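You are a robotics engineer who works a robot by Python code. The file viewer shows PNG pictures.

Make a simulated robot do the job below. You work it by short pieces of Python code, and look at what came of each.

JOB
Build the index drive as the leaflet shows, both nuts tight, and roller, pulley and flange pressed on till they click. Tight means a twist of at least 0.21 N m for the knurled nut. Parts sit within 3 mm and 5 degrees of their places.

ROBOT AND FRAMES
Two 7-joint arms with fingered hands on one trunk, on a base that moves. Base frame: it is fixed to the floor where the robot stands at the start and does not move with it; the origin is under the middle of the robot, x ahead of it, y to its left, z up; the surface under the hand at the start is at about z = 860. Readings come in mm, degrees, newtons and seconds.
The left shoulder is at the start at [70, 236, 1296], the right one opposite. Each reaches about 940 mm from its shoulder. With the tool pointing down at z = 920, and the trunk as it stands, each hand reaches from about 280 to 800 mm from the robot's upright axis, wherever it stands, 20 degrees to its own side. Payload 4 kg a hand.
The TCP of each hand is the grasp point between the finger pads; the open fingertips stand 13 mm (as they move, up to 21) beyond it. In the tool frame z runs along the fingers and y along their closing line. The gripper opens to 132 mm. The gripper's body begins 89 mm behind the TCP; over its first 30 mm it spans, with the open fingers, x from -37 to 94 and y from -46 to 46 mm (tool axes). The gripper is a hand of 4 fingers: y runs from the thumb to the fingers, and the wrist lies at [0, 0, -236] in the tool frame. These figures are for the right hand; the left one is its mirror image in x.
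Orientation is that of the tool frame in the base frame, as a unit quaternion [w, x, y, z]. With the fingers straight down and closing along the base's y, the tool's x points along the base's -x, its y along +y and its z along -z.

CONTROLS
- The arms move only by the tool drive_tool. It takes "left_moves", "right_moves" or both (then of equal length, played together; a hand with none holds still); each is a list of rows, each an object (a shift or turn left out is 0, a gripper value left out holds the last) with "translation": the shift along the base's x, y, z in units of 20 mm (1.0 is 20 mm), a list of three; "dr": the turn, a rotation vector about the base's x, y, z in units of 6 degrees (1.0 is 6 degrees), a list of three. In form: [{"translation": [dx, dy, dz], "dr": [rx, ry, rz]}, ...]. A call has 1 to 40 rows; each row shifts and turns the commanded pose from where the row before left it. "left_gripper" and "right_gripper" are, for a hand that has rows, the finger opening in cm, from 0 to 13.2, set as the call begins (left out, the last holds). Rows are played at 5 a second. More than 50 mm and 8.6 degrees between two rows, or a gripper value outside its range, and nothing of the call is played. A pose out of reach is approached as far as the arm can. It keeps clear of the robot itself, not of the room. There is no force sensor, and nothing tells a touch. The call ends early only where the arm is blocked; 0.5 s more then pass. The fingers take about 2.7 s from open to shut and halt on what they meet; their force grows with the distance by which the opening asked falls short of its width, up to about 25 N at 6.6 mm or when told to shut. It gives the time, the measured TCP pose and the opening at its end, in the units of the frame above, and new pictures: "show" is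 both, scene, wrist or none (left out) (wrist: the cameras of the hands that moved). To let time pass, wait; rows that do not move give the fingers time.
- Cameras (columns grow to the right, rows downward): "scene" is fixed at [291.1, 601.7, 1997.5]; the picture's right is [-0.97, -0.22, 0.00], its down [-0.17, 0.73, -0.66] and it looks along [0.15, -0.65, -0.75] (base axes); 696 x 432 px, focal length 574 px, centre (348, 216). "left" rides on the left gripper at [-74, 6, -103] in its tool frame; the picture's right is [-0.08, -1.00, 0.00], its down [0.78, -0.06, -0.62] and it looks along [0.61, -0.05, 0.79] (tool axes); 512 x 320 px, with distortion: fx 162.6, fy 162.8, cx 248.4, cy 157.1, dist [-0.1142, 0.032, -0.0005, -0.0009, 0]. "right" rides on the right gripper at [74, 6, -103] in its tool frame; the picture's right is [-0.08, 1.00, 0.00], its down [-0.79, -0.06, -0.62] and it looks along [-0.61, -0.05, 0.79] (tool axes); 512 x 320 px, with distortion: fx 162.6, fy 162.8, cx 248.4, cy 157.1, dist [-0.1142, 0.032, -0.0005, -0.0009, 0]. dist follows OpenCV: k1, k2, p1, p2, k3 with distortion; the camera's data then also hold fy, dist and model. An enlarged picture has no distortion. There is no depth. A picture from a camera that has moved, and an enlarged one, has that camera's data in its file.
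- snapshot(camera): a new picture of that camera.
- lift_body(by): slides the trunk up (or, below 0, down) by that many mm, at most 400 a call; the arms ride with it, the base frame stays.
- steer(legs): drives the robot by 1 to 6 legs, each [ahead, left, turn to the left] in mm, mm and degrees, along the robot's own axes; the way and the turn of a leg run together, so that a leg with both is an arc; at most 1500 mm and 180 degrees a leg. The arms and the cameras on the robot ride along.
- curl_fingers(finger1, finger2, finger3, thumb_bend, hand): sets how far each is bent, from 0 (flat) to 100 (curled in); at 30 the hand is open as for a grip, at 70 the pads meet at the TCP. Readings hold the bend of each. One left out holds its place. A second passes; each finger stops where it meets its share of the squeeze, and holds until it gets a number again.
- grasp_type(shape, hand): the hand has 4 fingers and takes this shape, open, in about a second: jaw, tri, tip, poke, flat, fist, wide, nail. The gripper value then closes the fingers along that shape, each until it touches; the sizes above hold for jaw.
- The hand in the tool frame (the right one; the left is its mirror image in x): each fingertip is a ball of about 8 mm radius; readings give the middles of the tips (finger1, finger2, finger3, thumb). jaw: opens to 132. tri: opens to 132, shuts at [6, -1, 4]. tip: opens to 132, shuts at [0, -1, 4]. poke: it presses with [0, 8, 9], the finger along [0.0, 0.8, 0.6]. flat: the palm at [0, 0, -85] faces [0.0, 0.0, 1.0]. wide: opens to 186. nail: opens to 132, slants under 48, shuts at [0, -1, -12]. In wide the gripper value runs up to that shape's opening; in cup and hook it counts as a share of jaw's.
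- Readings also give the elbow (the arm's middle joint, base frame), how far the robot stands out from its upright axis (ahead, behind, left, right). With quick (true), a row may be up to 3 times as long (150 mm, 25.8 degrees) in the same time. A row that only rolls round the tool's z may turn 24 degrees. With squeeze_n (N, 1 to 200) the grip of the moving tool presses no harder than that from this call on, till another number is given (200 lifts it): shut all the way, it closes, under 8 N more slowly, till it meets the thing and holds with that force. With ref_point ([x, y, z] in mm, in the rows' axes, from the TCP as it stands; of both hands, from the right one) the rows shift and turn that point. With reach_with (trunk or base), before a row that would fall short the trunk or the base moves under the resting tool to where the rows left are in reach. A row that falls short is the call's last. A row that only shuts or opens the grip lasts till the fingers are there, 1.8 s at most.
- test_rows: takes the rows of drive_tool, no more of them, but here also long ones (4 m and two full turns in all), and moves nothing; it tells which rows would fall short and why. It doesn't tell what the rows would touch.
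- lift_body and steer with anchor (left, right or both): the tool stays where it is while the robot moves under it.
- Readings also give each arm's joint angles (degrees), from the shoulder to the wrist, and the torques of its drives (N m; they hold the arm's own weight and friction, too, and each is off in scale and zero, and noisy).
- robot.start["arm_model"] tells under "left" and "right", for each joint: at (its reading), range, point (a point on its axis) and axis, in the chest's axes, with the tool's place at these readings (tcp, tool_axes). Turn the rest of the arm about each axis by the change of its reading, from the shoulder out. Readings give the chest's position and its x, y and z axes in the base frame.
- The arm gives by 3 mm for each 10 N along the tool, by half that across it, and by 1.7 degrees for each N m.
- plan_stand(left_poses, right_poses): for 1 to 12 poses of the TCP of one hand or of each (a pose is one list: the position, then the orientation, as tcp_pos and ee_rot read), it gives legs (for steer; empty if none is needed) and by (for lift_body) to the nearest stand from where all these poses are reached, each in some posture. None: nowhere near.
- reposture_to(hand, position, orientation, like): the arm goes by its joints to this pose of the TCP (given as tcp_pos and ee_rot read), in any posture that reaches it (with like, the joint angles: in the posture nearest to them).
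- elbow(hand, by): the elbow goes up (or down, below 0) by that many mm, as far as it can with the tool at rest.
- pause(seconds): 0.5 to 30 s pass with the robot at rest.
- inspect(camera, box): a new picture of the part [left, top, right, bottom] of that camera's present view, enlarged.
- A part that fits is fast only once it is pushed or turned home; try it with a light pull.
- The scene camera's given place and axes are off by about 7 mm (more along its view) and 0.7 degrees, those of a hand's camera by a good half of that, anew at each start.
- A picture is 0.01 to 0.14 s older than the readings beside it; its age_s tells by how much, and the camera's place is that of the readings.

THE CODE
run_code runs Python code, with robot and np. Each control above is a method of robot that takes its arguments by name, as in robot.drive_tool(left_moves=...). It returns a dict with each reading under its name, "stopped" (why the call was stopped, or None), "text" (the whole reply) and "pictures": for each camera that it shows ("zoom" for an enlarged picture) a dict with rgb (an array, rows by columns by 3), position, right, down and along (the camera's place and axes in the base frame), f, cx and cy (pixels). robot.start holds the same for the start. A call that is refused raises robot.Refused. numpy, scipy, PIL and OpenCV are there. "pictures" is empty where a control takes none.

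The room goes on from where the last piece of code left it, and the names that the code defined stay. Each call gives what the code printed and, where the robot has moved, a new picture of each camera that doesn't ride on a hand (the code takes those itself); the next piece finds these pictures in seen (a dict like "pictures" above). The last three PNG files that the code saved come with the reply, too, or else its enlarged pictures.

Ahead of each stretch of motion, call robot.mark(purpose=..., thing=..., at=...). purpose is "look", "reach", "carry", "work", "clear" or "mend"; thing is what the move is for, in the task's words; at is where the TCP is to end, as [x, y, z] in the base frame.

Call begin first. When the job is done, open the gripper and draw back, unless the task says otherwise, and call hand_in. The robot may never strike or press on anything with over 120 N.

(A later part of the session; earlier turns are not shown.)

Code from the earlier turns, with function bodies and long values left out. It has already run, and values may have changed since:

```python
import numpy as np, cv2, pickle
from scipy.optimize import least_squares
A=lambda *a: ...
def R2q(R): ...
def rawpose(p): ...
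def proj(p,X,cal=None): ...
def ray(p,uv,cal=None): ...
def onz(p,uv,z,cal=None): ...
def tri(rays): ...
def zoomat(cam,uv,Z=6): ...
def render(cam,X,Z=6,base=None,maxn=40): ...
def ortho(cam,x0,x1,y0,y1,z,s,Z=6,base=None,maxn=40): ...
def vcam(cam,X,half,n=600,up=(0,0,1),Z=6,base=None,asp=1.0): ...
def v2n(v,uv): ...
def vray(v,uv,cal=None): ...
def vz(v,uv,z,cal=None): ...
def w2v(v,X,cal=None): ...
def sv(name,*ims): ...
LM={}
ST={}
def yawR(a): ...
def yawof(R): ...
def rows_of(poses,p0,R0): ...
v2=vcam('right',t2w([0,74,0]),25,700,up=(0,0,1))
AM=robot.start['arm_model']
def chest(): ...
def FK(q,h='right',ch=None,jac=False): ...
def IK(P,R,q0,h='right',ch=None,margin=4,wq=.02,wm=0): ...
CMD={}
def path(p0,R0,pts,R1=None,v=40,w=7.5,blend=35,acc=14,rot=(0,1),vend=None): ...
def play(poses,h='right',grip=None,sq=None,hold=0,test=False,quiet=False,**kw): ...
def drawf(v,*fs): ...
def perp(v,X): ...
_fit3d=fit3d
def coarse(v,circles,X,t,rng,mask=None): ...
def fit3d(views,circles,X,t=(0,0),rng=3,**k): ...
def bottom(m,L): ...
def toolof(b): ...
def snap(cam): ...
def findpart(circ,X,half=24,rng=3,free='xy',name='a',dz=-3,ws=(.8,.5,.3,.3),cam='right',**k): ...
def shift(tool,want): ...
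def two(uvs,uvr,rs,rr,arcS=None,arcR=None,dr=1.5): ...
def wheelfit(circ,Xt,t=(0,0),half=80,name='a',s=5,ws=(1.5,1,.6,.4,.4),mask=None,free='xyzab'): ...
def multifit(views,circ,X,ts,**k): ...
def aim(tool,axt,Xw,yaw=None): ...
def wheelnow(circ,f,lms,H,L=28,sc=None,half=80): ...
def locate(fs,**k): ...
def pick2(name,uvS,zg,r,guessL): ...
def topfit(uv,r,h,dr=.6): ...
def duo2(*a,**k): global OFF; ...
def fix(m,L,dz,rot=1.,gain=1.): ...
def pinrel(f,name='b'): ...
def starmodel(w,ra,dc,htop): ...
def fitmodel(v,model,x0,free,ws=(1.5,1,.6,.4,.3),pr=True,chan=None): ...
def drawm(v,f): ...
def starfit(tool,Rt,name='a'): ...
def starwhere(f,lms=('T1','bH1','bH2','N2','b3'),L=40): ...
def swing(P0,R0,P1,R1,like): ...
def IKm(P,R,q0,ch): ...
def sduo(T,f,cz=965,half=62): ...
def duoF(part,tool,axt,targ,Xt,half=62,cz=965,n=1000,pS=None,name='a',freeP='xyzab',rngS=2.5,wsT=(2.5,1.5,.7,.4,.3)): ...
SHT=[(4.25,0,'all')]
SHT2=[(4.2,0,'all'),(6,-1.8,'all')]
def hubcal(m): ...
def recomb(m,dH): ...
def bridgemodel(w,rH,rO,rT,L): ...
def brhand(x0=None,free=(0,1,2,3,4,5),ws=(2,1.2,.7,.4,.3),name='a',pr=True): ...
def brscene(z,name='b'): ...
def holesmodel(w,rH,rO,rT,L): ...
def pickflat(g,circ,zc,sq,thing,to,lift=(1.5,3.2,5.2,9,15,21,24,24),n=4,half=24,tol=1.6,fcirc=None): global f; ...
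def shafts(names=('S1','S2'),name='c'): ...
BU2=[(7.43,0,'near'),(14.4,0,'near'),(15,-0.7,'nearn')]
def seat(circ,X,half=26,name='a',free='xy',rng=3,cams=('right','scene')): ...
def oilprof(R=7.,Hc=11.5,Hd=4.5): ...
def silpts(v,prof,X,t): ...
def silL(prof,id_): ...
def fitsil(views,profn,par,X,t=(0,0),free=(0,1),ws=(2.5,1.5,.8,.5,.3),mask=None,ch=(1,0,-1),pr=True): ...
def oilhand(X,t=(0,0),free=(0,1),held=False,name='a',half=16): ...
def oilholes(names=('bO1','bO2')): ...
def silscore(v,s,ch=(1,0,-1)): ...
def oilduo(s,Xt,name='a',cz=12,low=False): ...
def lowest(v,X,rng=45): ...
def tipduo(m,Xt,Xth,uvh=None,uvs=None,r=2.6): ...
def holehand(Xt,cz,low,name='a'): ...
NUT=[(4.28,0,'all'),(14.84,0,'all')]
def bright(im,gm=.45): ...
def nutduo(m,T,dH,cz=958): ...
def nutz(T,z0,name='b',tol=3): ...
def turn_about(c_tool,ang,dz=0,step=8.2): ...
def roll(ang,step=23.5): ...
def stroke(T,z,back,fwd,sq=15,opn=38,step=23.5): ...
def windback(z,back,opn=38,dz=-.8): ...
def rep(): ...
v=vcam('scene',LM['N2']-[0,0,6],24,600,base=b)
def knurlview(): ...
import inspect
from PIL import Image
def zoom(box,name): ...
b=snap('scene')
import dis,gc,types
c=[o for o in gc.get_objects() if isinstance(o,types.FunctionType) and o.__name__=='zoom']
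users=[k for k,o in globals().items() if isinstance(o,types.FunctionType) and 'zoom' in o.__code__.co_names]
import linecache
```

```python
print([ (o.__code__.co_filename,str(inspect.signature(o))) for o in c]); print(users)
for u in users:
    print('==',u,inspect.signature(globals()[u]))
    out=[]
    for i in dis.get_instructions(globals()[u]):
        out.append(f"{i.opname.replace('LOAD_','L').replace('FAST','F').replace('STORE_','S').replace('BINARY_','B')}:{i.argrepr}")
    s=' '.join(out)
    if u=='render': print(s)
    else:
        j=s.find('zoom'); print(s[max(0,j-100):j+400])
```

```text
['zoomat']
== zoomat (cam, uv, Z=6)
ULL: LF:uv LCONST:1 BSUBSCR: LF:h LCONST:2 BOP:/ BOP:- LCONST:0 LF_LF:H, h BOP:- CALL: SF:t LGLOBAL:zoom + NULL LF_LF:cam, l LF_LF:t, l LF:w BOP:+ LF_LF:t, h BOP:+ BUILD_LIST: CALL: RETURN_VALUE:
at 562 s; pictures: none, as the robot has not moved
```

```python
def dump(fn):
    out=[]
    for i in dis.get_instructions(fn):
        if i.opname in('PUSH_NULL','RESUME'): continue
        out.append(f"{i.opname.replace('LOAD_','L').replace('FAST','F').replace('STORE_','S').replace('BINARY_','B').replace('GLOBAL','G').replace('CONST','C')}:{i.argrepr.replace(' + NULL','').replace('|self','')}")
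    return ' '.join(out)
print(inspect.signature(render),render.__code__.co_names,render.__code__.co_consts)
print(dump(render)[:5000])
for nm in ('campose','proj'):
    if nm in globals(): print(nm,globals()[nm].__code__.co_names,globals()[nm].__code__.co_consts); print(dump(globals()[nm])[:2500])
```

```text
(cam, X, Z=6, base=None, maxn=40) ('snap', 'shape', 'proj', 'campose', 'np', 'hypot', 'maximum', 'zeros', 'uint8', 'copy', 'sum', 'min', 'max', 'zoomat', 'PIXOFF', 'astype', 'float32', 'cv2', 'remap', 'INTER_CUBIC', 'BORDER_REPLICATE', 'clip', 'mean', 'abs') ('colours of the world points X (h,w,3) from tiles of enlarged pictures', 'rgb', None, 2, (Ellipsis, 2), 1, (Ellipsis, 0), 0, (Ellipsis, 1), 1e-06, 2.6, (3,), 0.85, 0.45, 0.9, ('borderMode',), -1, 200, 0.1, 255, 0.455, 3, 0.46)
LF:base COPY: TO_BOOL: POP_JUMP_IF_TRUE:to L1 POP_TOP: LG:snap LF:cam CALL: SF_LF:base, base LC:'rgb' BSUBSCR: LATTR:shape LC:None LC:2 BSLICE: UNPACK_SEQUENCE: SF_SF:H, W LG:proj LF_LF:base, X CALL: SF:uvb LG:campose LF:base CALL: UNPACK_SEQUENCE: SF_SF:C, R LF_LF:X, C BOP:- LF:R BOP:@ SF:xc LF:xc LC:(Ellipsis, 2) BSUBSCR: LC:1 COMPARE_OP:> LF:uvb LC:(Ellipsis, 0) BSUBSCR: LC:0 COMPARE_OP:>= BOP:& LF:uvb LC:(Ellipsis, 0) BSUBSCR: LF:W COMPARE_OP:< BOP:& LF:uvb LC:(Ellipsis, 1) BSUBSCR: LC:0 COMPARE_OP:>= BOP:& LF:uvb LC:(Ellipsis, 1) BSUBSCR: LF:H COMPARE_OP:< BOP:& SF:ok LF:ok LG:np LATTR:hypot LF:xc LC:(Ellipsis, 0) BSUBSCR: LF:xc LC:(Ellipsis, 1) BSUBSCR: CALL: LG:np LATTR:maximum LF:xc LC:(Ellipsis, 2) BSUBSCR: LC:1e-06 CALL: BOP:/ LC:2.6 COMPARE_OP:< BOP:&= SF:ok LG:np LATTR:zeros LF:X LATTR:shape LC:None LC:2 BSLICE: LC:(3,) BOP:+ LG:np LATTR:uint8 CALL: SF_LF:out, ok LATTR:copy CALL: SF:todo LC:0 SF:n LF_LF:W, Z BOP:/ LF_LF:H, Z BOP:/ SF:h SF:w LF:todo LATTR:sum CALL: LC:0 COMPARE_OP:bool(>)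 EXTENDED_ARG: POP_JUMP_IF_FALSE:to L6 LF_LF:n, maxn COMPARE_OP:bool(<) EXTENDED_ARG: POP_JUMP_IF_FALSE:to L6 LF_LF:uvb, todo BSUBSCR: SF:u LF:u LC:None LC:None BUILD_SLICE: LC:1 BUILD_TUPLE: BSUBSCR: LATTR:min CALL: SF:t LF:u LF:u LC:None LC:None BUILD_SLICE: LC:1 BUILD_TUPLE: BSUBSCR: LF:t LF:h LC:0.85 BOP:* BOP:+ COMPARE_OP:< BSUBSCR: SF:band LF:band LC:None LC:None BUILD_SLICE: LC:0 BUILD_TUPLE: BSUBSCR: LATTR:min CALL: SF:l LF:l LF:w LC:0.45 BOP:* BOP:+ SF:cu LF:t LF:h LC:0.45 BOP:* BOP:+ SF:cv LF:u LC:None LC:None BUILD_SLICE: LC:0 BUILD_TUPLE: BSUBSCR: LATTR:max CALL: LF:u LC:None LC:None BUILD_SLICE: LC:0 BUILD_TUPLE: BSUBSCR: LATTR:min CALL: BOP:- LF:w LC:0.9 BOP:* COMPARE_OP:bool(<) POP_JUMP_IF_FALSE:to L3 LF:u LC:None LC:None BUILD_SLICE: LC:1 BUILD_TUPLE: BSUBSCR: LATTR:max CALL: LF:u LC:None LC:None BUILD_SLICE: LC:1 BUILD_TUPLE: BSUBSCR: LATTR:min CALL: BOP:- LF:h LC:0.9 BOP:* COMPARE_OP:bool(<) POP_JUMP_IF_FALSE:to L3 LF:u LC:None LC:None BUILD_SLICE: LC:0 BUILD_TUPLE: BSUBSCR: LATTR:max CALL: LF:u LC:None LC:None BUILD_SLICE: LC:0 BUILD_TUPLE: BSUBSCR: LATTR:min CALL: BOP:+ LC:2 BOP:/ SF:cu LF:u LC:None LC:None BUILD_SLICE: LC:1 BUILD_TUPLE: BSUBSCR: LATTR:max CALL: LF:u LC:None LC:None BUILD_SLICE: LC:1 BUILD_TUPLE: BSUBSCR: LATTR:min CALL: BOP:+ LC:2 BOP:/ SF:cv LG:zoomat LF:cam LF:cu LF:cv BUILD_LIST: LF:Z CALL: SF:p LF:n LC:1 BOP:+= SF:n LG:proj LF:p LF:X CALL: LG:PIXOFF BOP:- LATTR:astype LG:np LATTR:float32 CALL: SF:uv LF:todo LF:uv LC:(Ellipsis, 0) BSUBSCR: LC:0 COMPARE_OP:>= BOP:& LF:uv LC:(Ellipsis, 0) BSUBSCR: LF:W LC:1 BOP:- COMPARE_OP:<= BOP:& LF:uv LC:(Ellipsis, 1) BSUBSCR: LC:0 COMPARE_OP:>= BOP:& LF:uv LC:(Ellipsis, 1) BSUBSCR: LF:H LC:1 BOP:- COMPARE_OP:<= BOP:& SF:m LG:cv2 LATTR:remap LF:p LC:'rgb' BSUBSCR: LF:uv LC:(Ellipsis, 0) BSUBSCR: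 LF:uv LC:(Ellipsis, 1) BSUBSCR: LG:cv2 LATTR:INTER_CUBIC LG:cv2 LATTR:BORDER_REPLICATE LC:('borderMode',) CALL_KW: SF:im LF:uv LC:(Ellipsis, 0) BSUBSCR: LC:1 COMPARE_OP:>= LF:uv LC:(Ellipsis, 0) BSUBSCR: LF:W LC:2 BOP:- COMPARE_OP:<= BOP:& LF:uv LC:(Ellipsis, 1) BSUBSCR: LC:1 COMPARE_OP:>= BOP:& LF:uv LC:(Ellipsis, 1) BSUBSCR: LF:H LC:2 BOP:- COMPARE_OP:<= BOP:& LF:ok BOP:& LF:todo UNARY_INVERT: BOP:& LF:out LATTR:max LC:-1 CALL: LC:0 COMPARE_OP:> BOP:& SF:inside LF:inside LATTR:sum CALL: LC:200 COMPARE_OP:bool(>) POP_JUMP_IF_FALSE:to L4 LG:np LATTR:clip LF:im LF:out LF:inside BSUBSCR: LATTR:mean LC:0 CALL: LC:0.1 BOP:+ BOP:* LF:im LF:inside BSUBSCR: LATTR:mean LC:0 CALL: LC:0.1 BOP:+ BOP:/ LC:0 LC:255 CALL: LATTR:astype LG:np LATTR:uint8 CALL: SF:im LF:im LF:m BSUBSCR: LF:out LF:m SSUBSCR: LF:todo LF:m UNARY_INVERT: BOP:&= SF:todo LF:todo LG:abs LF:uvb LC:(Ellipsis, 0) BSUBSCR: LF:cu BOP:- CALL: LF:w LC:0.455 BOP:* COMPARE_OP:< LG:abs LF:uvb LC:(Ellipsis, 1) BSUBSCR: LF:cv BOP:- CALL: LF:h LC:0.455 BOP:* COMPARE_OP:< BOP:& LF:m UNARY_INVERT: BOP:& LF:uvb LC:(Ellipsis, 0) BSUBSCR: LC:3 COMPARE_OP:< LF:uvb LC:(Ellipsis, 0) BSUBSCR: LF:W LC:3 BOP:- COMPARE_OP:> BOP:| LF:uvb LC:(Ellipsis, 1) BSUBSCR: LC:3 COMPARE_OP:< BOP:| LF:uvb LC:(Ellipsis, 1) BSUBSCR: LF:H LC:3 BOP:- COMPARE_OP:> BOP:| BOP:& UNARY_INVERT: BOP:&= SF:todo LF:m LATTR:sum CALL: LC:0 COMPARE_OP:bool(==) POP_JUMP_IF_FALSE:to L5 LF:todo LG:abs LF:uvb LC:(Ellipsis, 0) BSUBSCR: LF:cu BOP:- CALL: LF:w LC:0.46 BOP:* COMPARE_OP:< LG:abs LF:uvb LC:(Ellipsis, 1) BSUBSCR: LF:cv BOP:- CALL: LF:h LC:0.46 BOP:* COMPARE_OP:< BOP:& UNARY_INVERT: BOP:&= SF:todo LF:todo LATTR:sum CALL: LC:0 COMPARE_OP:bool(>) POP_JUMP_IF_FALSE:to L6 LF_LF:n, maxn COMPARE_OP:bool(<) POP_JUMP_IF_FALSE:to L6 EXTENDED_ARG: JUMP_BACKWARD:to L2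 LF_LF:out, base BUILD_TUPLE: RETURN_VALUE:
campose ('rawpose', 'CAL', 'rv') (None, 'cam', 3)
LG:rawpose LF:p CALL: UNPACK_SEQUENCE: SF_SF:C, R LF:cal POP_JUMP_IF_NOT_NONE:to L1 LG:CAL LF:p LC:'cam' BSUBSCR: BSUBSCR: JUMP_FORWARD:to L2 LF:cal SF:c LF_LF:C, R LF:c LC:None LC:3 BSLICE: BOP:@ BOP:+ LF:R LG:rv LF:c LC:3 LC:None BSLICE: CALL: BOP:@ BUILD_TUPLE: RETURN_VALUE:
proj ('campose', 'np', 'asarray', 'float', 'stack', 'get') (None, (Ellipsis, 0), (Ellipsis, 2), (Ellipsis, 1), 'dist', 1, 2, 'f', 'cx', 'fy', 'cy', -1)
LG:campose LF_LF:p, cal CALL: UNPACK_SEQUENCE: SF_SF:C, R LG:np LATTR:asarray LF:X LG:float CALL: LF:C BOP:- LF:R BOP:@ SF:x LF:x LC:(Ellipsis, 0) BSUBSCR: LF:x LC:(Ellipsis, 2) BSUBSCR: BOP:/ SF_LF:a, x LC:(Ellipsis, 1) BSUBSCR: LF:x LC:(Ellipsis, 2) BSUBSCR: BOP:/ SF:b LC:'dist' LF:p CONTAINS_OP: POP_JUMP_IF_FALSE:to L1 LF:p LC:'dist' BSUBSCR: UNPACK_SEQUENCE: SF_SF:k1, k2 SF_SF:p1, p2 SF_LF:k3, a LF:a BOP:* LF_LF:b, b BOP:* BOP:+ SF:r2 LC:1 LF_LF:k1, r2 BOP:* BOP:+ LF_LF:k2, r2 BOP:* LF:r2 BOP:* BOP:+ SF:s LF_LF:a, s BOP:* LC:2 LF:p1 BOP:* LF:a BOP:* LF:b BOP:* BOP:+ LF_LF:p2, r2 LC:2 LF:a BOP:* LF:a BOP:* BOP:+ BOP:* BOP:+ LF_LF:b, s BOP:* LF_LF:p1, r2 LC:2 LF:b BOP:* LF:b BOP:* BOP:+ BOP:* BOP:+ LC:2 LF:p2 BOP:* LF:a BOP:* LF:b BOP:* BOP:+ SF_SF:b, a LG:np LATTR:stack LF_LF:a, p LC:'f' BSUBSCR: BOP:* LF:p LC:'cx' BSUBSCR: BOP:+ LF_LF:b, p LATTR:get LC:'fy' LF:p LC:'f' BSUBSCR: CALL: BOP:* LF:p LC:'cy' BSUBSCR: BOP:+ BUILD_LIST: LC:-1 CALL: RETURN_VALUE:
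at 562 s; pictures: none, as the robot has not moved
```

```python
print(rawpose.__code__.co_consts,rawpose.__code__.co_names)
def zoom(cam,box):
    p=robot.inspect(camera=cam,box=[float(x) for x in box])['pictures']['zoom']; p['cam']=cam; return p
b=snap('right'); p=zoomat('right',[100,100]); print({k:v for k,v in b.items() if k!='rgb'}); print({k:v for k,v in p.items() if k!='rgb'})
f=findpart(NUT,A(359.6,-532.5,959.9),half=30,rng=4,free='xyz',name='a')
print(nutz(LM['T2'],959.6,tol=1.5))
b=snap('scene')
v=vcam('scene',A(648,-522,875),45,700,base=b); v2=vcam('scene',A(765,-385,875),70,700,base=b)
sv('c',drawf(v),drawf(v2))
```

```text
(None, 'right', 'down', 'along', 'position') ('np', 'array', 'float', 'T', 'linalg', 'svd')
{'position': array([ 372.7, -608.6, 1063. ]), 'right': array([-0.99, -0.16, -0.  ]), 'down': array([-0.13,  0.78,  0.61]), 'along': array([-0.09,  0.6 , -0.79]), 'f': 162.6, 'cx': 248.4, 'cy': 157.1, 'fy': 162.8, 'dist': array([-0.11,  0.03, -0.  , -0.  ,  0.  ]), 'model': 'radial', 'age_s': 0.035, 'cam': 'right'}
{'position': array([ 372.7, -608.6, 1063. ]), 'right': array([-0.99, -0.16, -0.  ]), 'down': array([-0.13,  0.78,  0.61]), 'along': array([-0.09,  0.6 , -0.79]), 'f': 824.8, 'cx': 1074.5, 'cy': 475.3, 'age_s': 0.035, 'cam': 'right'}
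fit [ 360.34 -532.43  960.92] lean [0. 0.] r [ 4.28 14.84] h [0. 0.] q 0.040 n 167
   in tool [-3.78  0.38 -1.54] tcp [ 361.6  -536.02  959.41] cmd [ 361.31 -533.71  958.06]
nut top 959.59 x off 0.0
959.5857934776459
at 562 s; pictures: a.png, b.png, c.png
```

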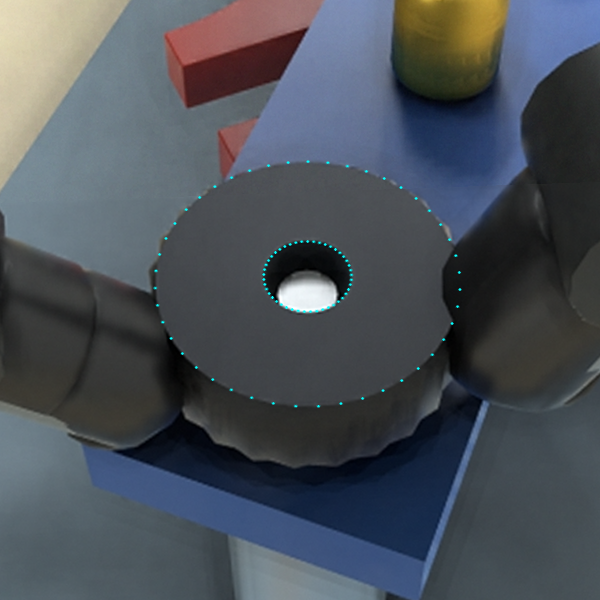

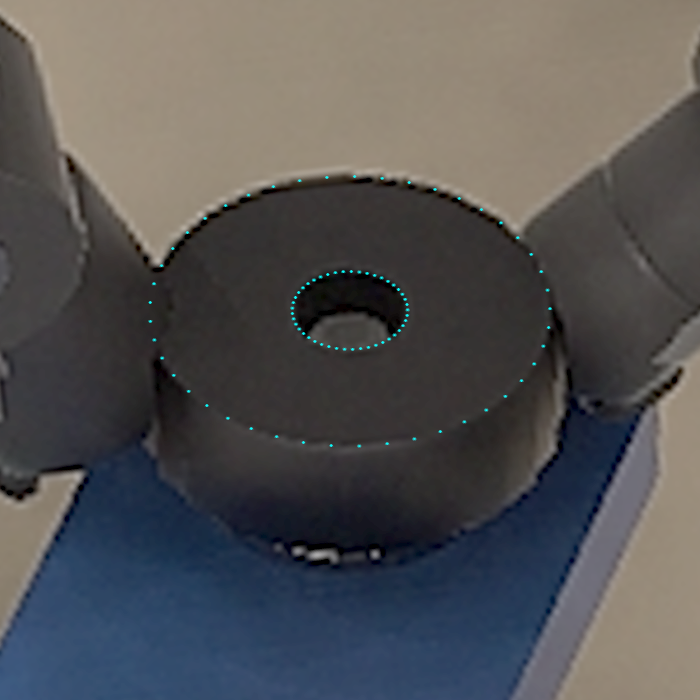

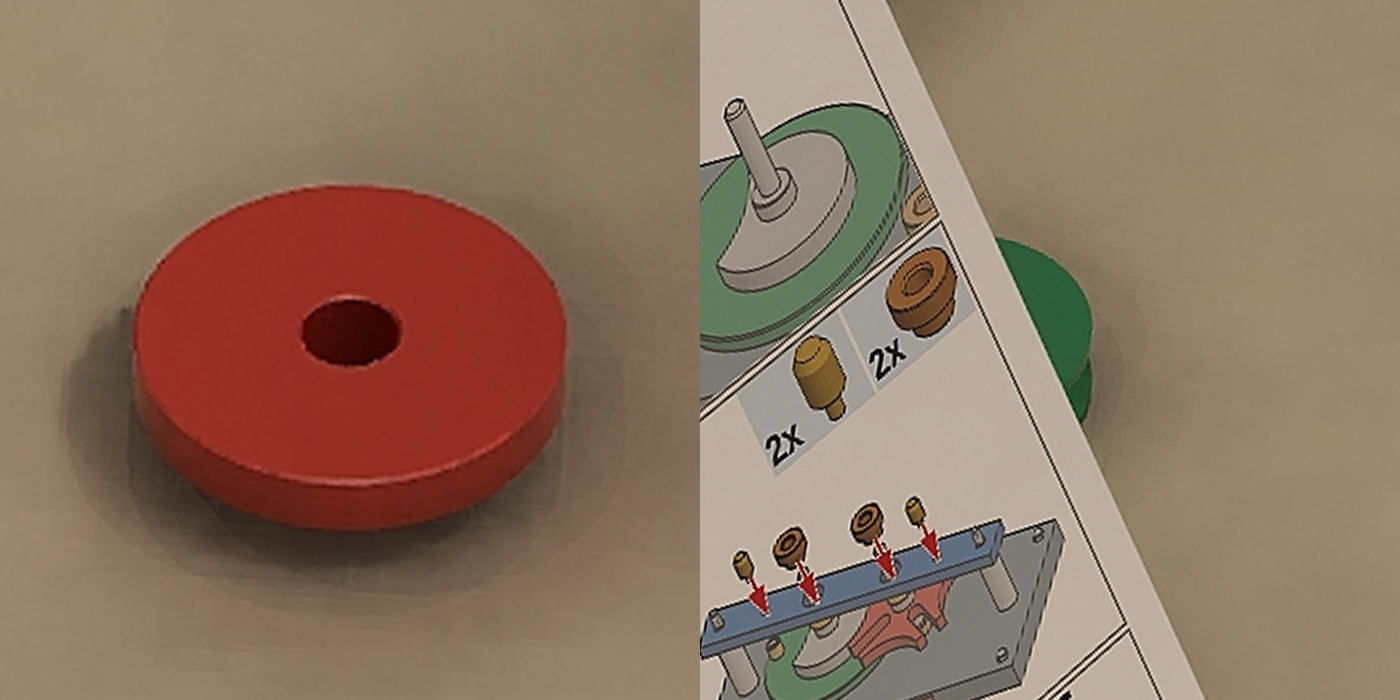

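```python
br=snap('right'); bl=snap('left')
import cv2
sv('a',cv2.resize(br['rgb'],None,fx=2.4,fy=2.4,interpolation=cv2.INTER_CUBIC)); sv('b',cv2.resize(bl['rgb'],None,fx=2.4,fy=2.4,interpolation=cv2.INTER_CUBIC))
print(proj(br,A(765,-385,875)),proj(bl,A(765,-385,875)))
print({k:np.round(v,1) for k,v in LM.items()})
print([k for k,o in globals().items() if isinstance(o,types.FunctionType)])
```

```text
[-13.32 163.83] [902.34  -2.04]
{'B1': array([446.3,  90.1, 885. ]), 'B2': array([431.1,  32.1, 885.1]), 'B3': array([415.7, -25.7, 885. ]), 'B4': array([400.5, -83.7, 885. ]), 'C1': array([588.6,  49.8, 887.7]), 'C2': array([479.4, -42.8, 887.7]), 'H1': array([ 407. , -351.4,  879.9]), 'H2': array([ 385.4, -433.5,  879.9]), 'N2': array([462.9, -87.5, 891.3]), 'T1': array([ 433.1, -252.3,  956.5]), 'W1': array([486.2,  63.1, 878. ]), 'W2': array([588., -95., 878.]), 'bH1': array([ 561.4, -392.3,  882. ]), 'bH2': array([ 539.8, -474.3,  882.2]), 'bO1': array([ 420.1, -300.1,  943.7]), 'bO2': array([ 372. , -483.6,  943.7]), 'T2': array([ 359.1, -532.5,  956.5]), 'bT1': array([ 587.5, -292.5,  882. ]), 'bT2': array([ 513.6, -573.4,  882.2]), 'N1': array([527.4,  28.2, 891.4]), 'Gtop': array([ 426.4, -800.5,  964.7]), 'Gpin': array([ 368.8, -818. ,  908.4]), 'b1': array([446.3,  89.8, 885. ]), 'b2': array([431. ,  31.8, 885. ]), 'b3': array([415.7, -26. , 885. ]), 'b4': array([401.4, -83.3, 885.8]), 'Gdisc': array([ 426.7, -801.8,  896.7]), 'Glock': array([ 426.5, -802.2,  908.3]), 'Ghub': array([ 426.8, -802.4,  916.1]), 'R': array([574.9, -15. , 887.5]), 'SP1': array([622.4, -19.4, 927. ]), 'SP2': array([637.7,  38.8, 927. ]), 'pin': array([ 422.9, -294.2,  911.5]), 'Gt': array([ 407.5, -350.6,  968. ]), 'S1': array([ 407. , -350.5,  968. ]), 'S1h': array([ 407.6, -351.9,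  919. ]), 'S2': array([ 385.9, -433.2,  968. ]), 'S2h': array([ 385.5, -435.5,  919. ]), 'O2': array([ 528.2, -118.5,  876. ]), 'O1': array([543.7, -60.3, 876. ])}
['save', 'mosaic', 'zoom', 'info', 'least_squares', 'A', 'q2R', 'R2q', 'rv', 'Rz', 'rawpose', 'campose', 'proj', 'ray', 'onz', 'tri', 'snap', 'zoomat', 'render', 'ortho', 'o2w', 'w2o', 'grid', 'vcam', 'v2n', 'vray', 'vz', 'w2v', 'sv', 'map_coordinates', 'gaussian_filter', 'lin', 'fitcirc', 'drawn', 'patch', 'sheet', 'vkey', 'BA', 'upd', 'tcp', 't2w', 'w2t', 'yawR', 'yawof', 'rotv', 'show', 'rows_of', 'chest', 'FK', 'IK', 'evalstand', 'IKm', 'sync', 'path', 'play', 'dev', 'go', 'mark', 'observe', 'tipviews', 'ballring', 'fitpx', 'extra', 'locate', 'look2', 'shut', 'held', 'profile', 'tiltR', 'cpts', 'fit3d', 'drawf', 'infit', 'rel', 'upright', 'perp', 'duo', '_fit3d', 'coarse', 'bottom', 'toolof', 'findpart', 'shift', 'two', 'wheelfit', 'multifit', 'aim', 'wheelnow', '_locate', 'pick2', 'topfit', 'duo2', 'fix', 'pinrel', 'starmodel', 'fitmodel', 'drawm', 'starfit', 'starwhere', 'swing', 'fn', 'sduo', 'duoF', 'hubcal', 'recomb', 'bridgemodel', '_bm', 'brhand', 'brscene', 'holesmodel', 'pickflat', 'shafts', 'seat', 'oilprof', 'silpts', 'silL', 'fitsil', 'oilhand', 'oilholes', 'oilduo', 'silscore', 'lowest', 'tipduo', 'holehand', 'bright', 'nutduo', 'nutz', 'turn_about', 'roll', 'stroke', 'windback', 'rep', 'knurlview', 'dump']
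at 562 s; pictures: a.png, b.png
```

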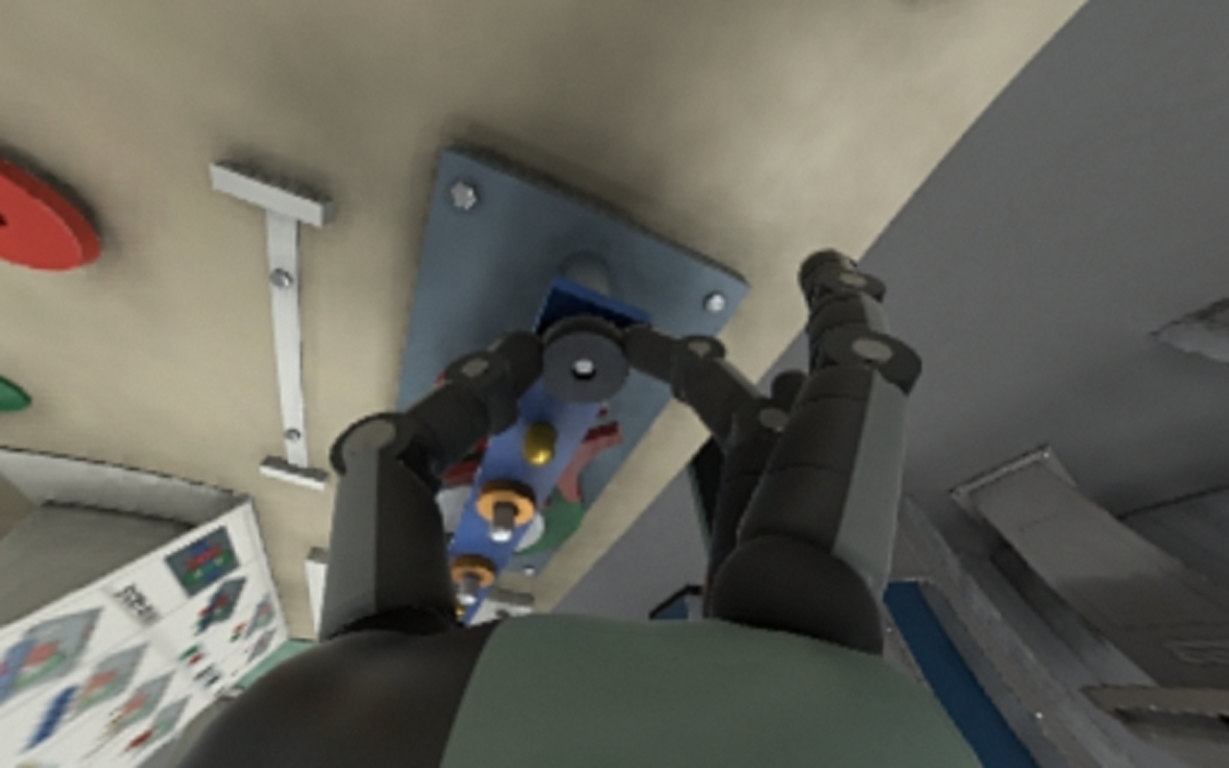

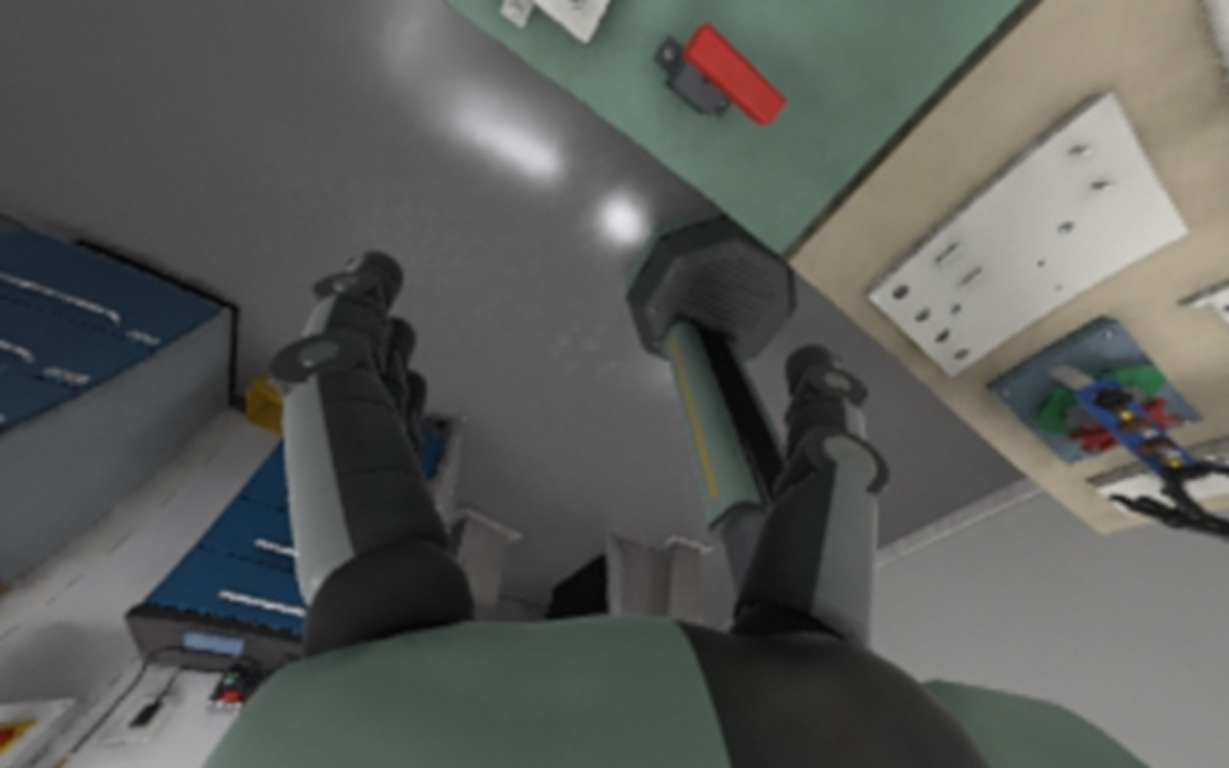

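```python
bs=snap('scene')
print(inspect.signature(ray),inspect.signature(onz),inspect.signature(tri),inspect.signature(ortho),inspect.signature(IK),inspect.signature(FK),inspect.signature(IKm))
def rr(b,uv):
    o=ray(b,uv); return o
print(rr(bs,[284,238]))
BR=onz(bs,[284,238],865); BL=onz(bs,[181,374],865); print('BR',BR,'BL',BL, 'hand BR',onz(br,[104,207],865))
C,d1=ray(br,[104,207]); _,d2=ray(br,[0,261]); nrm=np.cross(d1,d2)
Cs,ds=ray(bs,[219,143]); s=((C-Cs)@nrm)/(ds@nrm); TR=Cs+ds*s; print('TR',TR,'len',np.linalg.norm(TR-BR),'perp?',(TR-BR)@(BL-BR)/np.linalg.norm(BL-BR))
# by right angle
e=(BL-BR)/np.linalg.norm(BL-BR); s=((BR-Cs)@e)/(ds@e); TR2=Cs+ds*s; print('TR by right angle',TR2,np.linalg.norm(TR2-BR),np.linalg.norm(BL-BR))
print('foot edge',onz(br,[0,187],865),onz(br,[50,194],865))
v=vcam('right',A(740,-400,875),70,700,base=br); v2=vcam('right',A(648,-522,875),50,700,base=br); sv('a',drawf(v),drawf(v2))
```

```text
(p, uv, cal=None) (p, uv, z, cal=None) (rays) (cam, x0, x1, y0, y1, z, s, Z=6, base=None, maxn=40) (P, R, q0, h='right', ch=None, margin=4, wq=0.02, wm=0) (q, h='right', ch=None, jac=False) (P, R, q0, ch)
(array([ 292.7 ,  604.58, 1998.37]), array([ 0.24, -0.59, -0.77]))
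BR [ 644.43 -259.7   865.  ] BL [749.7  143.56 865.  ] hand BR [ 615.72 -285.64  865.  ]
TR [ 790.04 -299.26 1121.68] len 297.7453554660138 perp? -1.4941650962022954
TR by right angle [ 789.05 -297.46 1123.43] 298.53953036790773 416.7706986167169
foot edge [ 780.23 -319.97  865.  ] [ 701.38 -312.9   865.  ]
at 562 s; pictures: a.png
```

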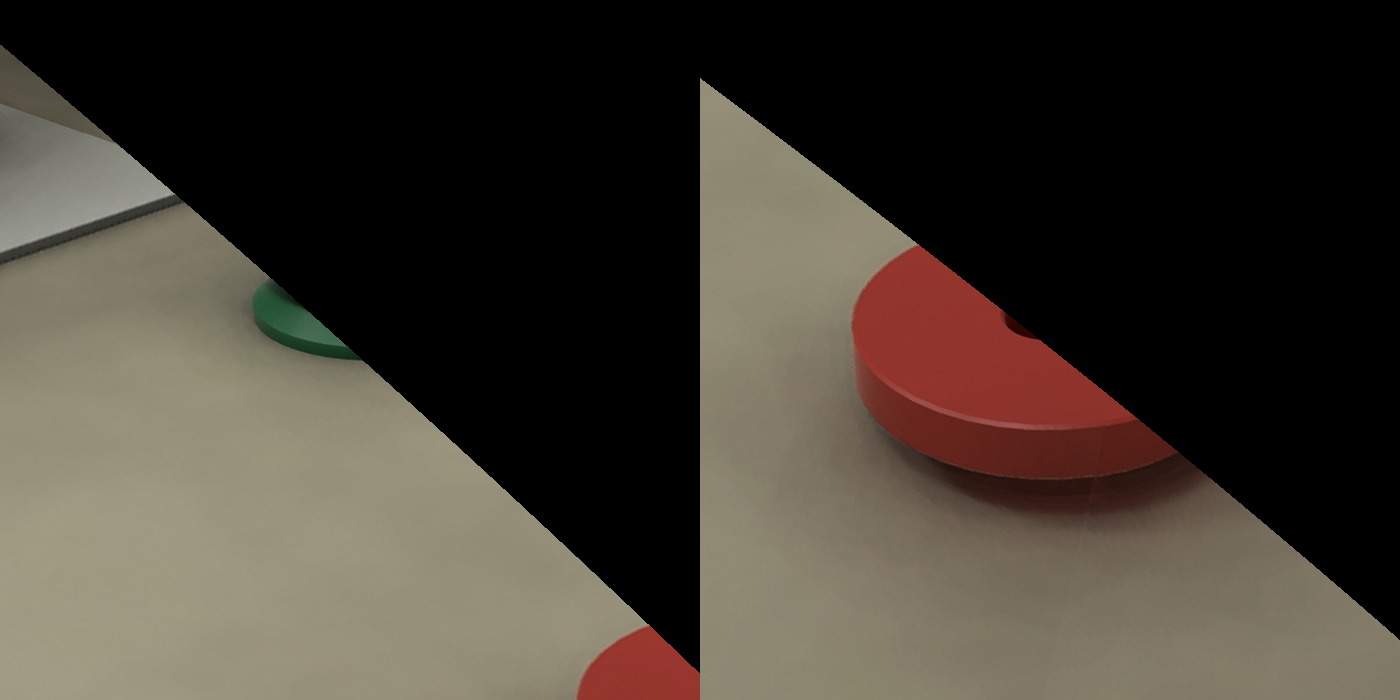

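```python
print(NUT,SHT,SHT2,BU2)
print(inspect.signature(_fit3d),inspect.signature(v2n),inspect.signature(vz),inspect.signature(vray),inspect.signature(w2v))
vs=vcam('scene',A(648,-522,875),45,700,base=bs)
FL=[(6.4,0,'all'),(27.7,0,'far'),(28,-8,'near')]
fs=fit3d([vs],FL,A(648,-522,880),free='xy',rng=5,ws=(1.5,.8,.4,.3),rfree=(0,1,2),hfree=(2,))
vh=vcam('right',A(648,-522,875),50,700,base=br)
v3=vcam('scene',A(765,-385,875),45,700,base=bs); v4=vcam('right',A(765,-385,875),45,700,base=br)
sv('a',drawf(vs,fs),drawf(vh,fs)); sv('b',drawf(v3),drawf(v4))
```

```text
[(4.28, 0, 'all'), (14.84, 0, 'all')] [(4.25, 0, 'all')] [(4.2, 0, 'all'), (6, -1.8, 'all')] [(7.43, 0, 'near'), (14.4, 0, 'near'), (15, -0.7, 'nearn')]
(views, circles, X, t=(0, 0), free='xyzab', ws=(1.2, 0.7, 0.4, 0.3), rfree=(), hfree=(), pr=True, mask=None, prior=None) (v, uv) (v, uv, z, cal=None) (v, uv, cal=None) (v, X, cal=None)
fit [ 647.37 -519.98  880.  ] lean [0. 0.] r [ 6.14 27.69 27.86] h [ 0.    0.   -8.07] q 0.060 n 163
at 562 s; pictures: a.png, b.png
```

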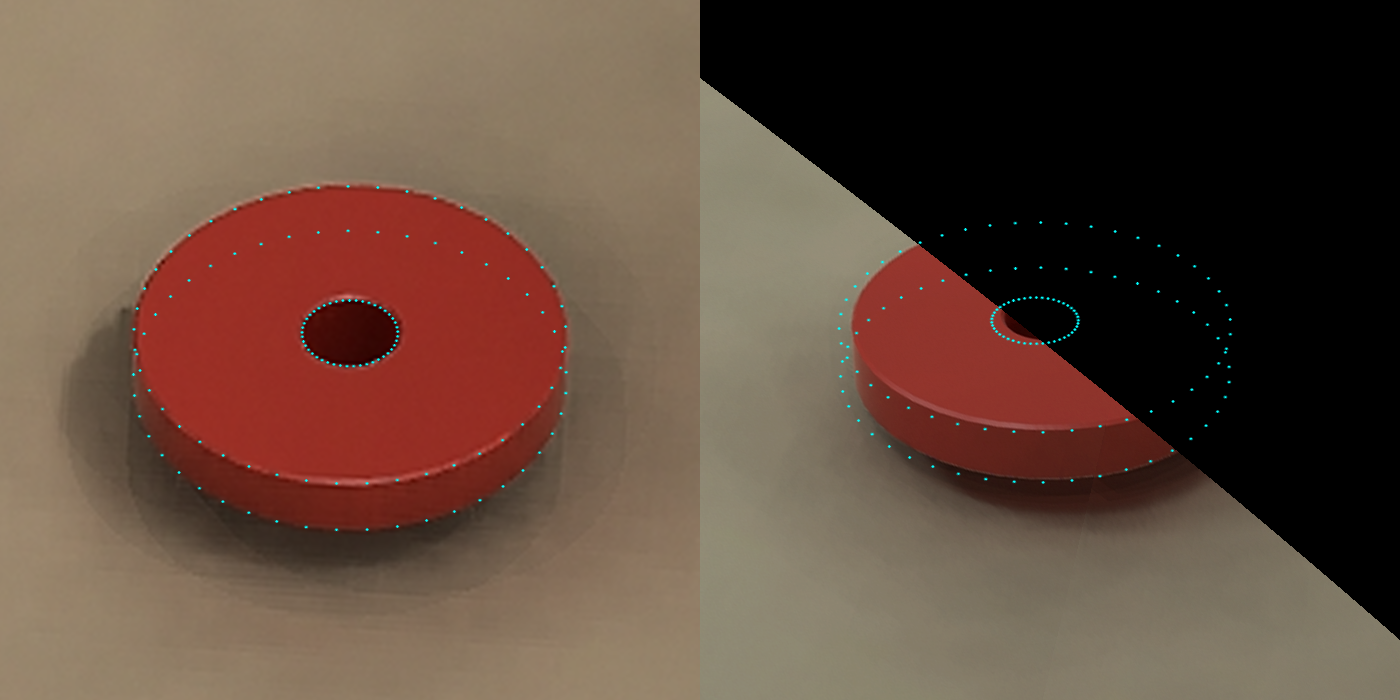

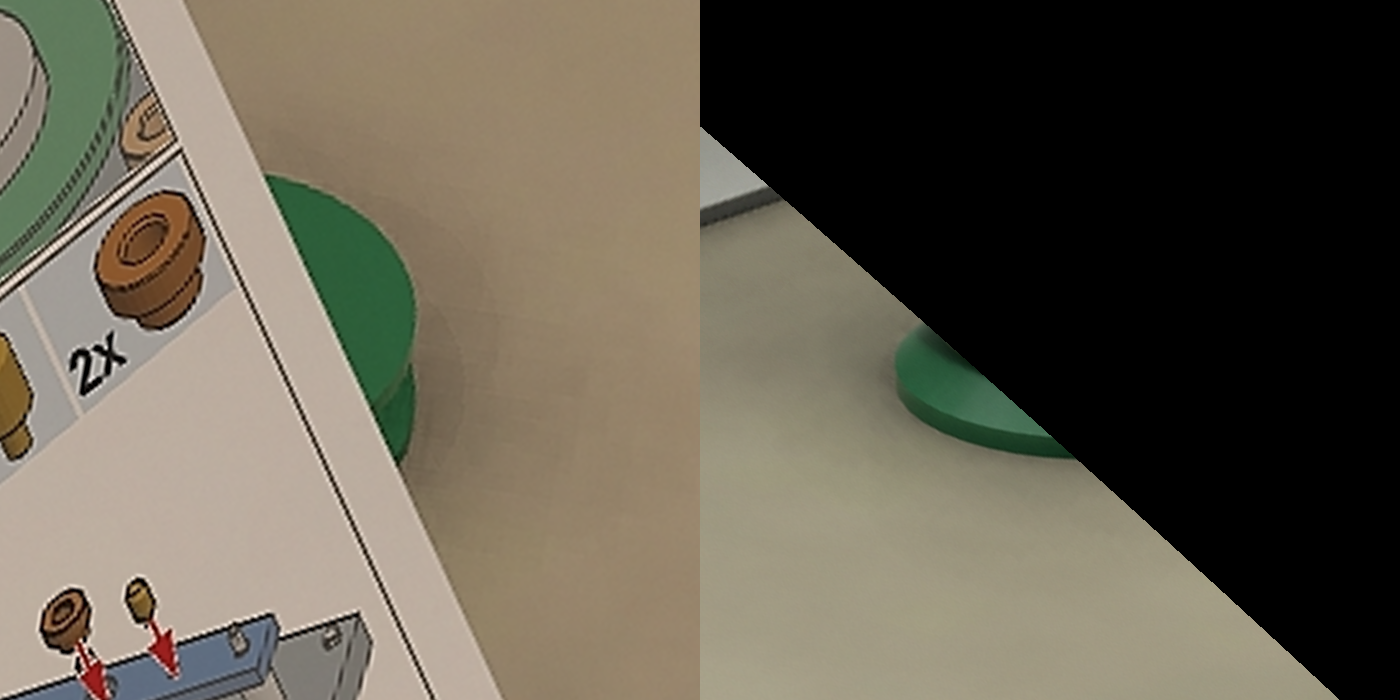

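```python
pts=np.array([vz(v3,uv,882) for uv in [(266,173),(320,187),(380,229),(408,270),(416,312),(405,360),(375,402)]])
s=least_squares(lambda x:np.hypot(pts[:,0]-x[0],pts[:,1]-x[1])-x[2],[780,-385,25]); print(s.x,s.fun.round(2))
pts2=np.array([vz(v4,uv,865) for uv in [(897-700,385),(915-700,416),(960-700,441),(1010-700,453),(1072-700,458)]])
s2=least_squares(lambda x:np.hypot(pts2[:,0]-x[0],pts2[:,1]-x[1])-25,[780,-385]); print(s2.x,s2.fun.round(2))
PU=A(s.x[0],s.x[1],882); e=(BL-BR)/np.linalg.norm(BL-BR); print('dist to leaflet edge plane',(PU-BR)@e)
print(ST.keys()); print(chest())
p0,R0=CMD['right']
ps=[CMD['right']]*3+path(p0,R0,[p0+[0,0,55],A(PU[0]-20,PU[1]-15,1030),A(PU[0],PU[1],1015)],yawR(75.4),v=45)
r=play(ps,test=True); print(len(ps),r['text'][:900])
```

```text
[ 781.03 -377.36   26.31] [-0.18  0.25 -0.01  0.01 -0.09 -0.07  0.1 ]
[ 778.68 -382.53] [-0.1  -0.07  0.23  0.1  -0.23]
dist to leaflet edge plane -79.33737269138143
dict_keys(['stopped', 'time', 'left_tcp_pos', 'left_ee_rot', 'left_grip_width', 'left_shape', 'left_bend', 'left_fingertips', 'left_joint angles', 'left_joint torques', 'left_elbow', 'right_tcp_pos', 'right_ee_rot', 'right_grip_width', 'right_shape', 'right_bend', 'right_fingertips', 'right_joint angles', 'right_joint torques', 'right_elbow', 'trunk travel left (down, up)', 'robot x, y, heading', 'stands out', 'chest position', 'chest axes', 'arm_model', "right joints allow a turn about the tool's z of"])
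(array([  86.7,  -15.9, 1417. ]), array([[ 0.99,  0.1 ,  0.  ],
       [-0.1 ,  0.99, -0.  ],
       [-0.  ,  0.  ,  1.  ]]))
18 right hand would fall short: row 17, 18 (row 17: joint 3 at its end (1 is at the shoulder); short by 4.0 mm and 0.0 degrees; another posture of the arm reaches the last pose; with reach_with the robot looks for a place from which the rows are in reach)
right fingertips at the last pose, as now bent (base frame): [[699.0, -379.0, 1011.0], [761.0, -371.0, 1010.0], [711.0, -335.0, 1012.0], [800.0, -382.0, 1012.0]]
18 right hand would fall short: row 17, 18 (row 17: joint 3 at its end (1 is at the shoulder); short by 4.0 mm and 0.0 degrees; another posture of the arm reaches the last pose; with reach_with the robot looks for a place from which the rows are in reach)
right fingertips at the last pose, as now bent (base frame): [[699.0, -379.0, 1011.0], [761.0, -371.0, 1010.0], [711.0, -335.0, 1012.0], [800.0, -382.0, 1012.0]]
at 562 s; pictures: scene
```

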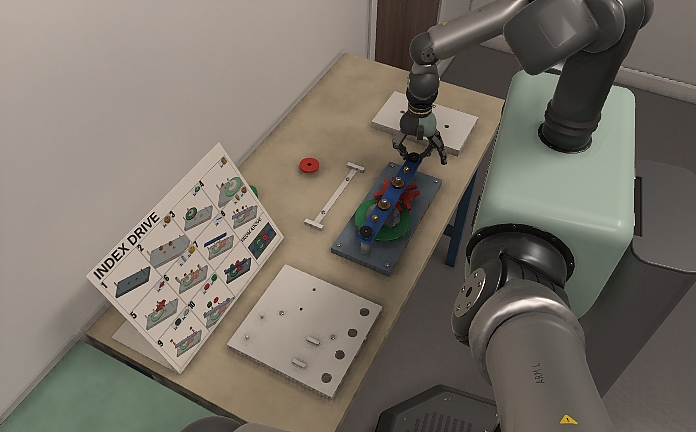

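```python
print([j['range'] for j in AM['right']['joints']] if 'joints' in AM['right'] else AM['right'].keys())
print(ST['right_joint angles'],ST['trunk travel left (down, up)'])
q0=A(*ST['right_joint angles']); ch=chest()
PU=A(780,-379,882)
for z in (1015,1030,1045,1060,1080):
    ps=[CMD['right']]*3+path(p0,R0,[p0+[0,0,55],A(PU[0]-40,PU[1]-25,z+5),A(PU[0],PU[1],z)],yawR(75.4),v=45)
    r=robot.test_rows(right_moves=rows_of(ps,'right') if False else None) if False else play(ps,test=True,quiet=True)
```

```text
dict_keys(['at', 'range', 'point', 'axis', 'slides', 'tcp', 'tool_axes'])
[11.3, 90.5, -40.5, 113.4, -62.6, -11.3, -89.1] [-897.0, 43.0]
18 right hand would fall short: row 18 (row 18: joint 3 at its end (1 is at the shoulder); short by 7.0 mm and 0.0 degrees; another posture of the arm reaches the last pose; with reach_with the robot looks for a place from which the rows are in reach)
right fingertips at the last pose, as now bent (base frame): [[698.0, -380.0, 1011.0], [760.0, -373.0, 1010.0], [710.0, -336.0, 1012.0], [799.0, -384.0, 1012.0]]
18 right hand would fall short: row 18 (row 18: joint 3 at its end (1 is at the shoulder); short by 7.0 mm and 0.0 degrees; another posture of the arm reaches the last pose; with reach_with the robot looks for a place from which the rows are in reach)
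right fingertips at the last pose, as now bent (base frame): [[698.0, -381.0, 1026.0], [760.0, -373.0, 1025.0], [711.0, -336.0, 1027.0], [800.0, -384.0, 1027.0]]
18 every row is in reach
right fingertips at the last pose, as now bent (base frame): [[698.0, -380.0, 1041.0], [760.0, -372.0, 1040.0], [711.0, -336.0, 1042.0], [800.0, -383.0, 1042.0]]
18 every row is in reach
right fingertips at the last pose, as now bent (base frame): [[698.0, -380.0, 1056.0], [760.0, -373.0, 1055.0], [711.0, -336.0, 1057.0], [800.0, -383.0, 1057.0]]
18 right hand would fall short: row 18 (row 18: joint 3 at its end (1 is at the shoulder); short by 3.0 mm and 0.0 degrees; another posture of the arm reaches the last pose; with reach_with the robot looks for a place from which the rows are in reach)
right fingertips at the last pose, as now bent (base frame): [[698.0, -380.0, 1076.0], [760.0, -372.0, 1075.0], [711.0, -336.0, 1077.0], [800.0, -383.0, 1078.0]]
at 562 s; pictures: scene
```

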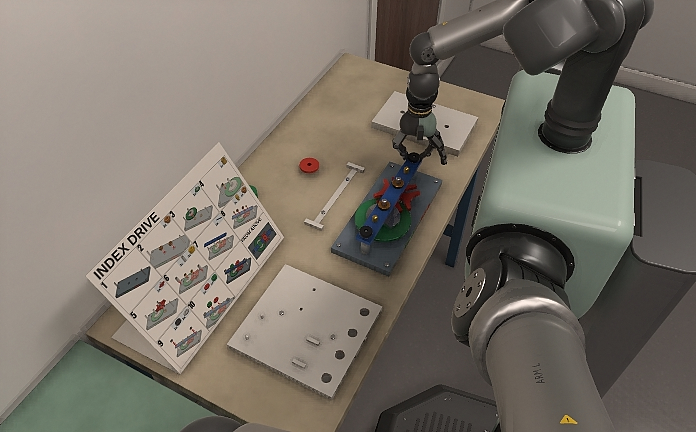

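```python
print(np.array(AM['right']['range'])); print(np.array(AM['right']['axis']).round(2)); print(np.array(AM['right']['point']).round(0)); print(AM['right']['at'])
o=IK(A(361,-534,958),yawR(104),q0); print(o)
def trace(ps,q0,ch=None):
    q=q0.copy()
    for P,R in ps:
        o=IK(P,R,q,ch=ch); q=A(*o[0]); print(np.round(P),round(yawof(R)),np.round(q),[np.round(x,1) for x in o[1:]])
    return q
ps=path(p0,R0,[p0+[0,0,55],A(PU[0]-40,PU[1]-25,1055),A(PU[0],PU[1],1050)],yawR(75.4),v=45)
q=trace(ps,q0)
```

```text
[[ -66.  170.]
 [ -23.  147.]
 [-147.  147.]
 [   2.  144.]
 [ -84.   84.]
 [-115.  115.]
 [-172.  172.]]
[[ 0.   -1.    0.  ]
 [-0.98  0.    0.2 ]
 [ 0.1  -0.85  0.51]
 [ 0.02  0.51  0.86]
 [ 0.33 -0.81  0.48]
 [ 0.93  0.37  0.  ]
 [ 0.01 -0.   -1.  ]]
[[  66. -160.    1.]
 [  66. -233.    1.]
 [  77. -322.   54.]
 [ 133. -527.  176.]
 [ 408. -476.  141.]
 [ 422. -511.   72.]
 [ 422. -512.   17.]]
[-11.54, 121.22, 8.87, 103.2, -77.89, 28.49, 21.99]
(array([ 11.65,  89.53, -40.18, 112.53, -63.52, -10.92, -89.86]), np.float64(0.00047635576568742235))
[ 361. -534.  965.] 104 [ 12.  90. -40. 113. -64. -10. -89.] [np.float64(0.0)]
[ 362. -534.  984.] 102 [ 13.  92. -39. 115. -65.  -9. -86.] [np.float64(0.0)]
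[ 376. -529. 1011.] 101 [ 16.  91. -35. 116. -72.  -7. -82.] [np.float64(0.0)]
[ 415. -515. 1019.] 98 [ 49.  84. -62. 112. -80.  -8. -78.] [np.float64(0.1)]
[ 454. -502. 1023.] 96 [ 73.  78. -85. 108. -80.  -7. -73.] [np.float64(0.0)]
[ 493. -488. 1028.] 93 [ 81.  71. -92. 102. -80.  -5. -69.] [np.float64(0.0)]
[ 533. -475. 1032.] 91 [ 84.  64. -95.  96. -80.  -3. -66.] [np.float64(0.0)]
[ 572. -462. 1036.] 88 [ 86.  58. -97.  88. -80.  -2. -64.] [np.float64(0.0)]
[ 611. -448. 1041.] 86 [ 88.  51. -98.  80. -80.   0. -63.] [np.float64(0.0)]
[ 651. -435. 1045.] 84 [  89.   43. -100.   69.  -80.    3.  -63.] [np.float64(0.0)]
[ 690. -421. 1049.] 81 [  89.   34. -101.   56.  -80.    6.  -65.] [np.float64(0.0)]
[ 729. -407. 1053.] 79 [  90.   23. -106.   37.  -80.   13.  -69.] [np.float64(0.0)]
[ 758. -392. 1053.] 77 [  91.   10. -134.   24.  -70.   40.  -62.] [np.float64(0.1)]
[ 775. -382. 1051.] 76 [  91.    7. -143.   22.  -64.   48.  -55.] [np.float64(4.5)]
[ 780. -379. 1050.] 75 [  91.    6. -143.   22.  -63.   48.  -53.] [np.float64(7.7)]
at 562 s; pictures: none, as the robot has not moved
```

```python
import io,contextlib
def T(ps):
    with contextlib.redirect_stdout(io.StringIO()): r=play(ps,test=True,quiet=True)
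    return r['text'].split('\n')[0][:230]
u=A(.98,-.19,0)
for z in (1030,1050,1070):
    ps=path(p0,R0,[p0+[0,0,55],A(PU[0]-40,PU[1]-25,z+5),A(PU[0],PU[1],z)],yawR(75.4),v=45)
    ps+=[(ps[-1][0]+u*k,ps[-1][1]) for k in (0,0,3,6,9,12,15,18,21)]
    print(z,len(ps)-9,T(ps))
print(ST['stands out'],ST['robot x, y, heading'])
r=robot.plan_stand(right_poses=[[785,-380,878]+list(R2q(yawR(75.4))),[407,-350.5,965]+list(R2q(yawR(75.4))),[407,-350.5,1000]+list(R2q(yawR(75.4)))]); print(r['text'])
# max reach by model, any posture
rng_=np.array(AM['right']['range']); rs=np.random.RandomState(0)
for dx in (0,10,20,30):
    best=[]
    for k in range(25):
        o=IK(A(780,-379,1050)+u*dx,yawR(75.4),rs.uniform(rng_[:,0],rng_[:,1])*.6); best.append((round(float(o[1]),1),np.round(o[0]).tolist()))
    best.sort(); print(dx,best[:3])
```

```text
1030 15 right hand would fall short: row 15, 24 (row 15: joint 3 at its end (1 is at the shoulder); short by 7.0 mm and 0.0 degrees; another posture of the arm reaches the last pose; with reach_with the robot looks for a place from which 
1050 15 right hand would fall short: row 15 (row 15: joint 3 at its end (1 is at the shoulder); short by 6.0 mm and 0.0 degrees; another posture of the arm reaches the last pose; with reach_with the robot looks for a place from which the 
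1070 15 right hand would fall short: row 18 (row 18: joint 3 at its end (1 is at the shoulder); short by 5.0 mm and 0.0 degrees; another posture of the arm reaches the last pose; with reach_with the robot looks for a place from which the 
[396.0, 288.0, 647.0, 651.0] [87.9, -12.6, -5.8]
legs: [[75.0, 0.0, 0.0]]
by: -400.0
0 [(0.0, [63.0, 1.0, -4.0, 31.0, 46.0, -96.0, 143.0]), (0.0, [65.0, 9.0, 7.0, 27.0, -50.0, -93.0, -132.0]), (0.0, [66.0, 0.0, -3.0, 26.0, 51.0, -93.0, 139.0])]
10 [(0.0, [62.0, 2.0, -2.0, 33.0, 28.0, -96.0, 159.0]), (0.0, [62.0, 6.0, 7.0, 34.0, -27.0, -96.0, -153.0]), (0.0, [65.0, 1.0, -2.0, 28.0, 37.0, -94.0, 151.0])]
20 [(0.0, [65.0, 2.0, -0.0, 27.0, 21.0, -93.0, 165.0]), (0.0, [72.0, 1.0, 3.0, 15.0, 34.0, -86.0, 153.0]), (0.0, [75.0, 1.0, 5.0, 9.0, 35.0, -83.0, 152.0])]
30 [(0.1, [73.0, 7.0, 1.0, 13.0, -17.0, -85.0, -161.0]), (0.2, [74.0, 3.0, 3.0, 10.0, 17.0, -84.0, 168.0]), (0.2, [74.0, 3.0, 3.0, 10.0, 17.0, -84.0, 168.0])]
at 562 s; pictures: scene
```

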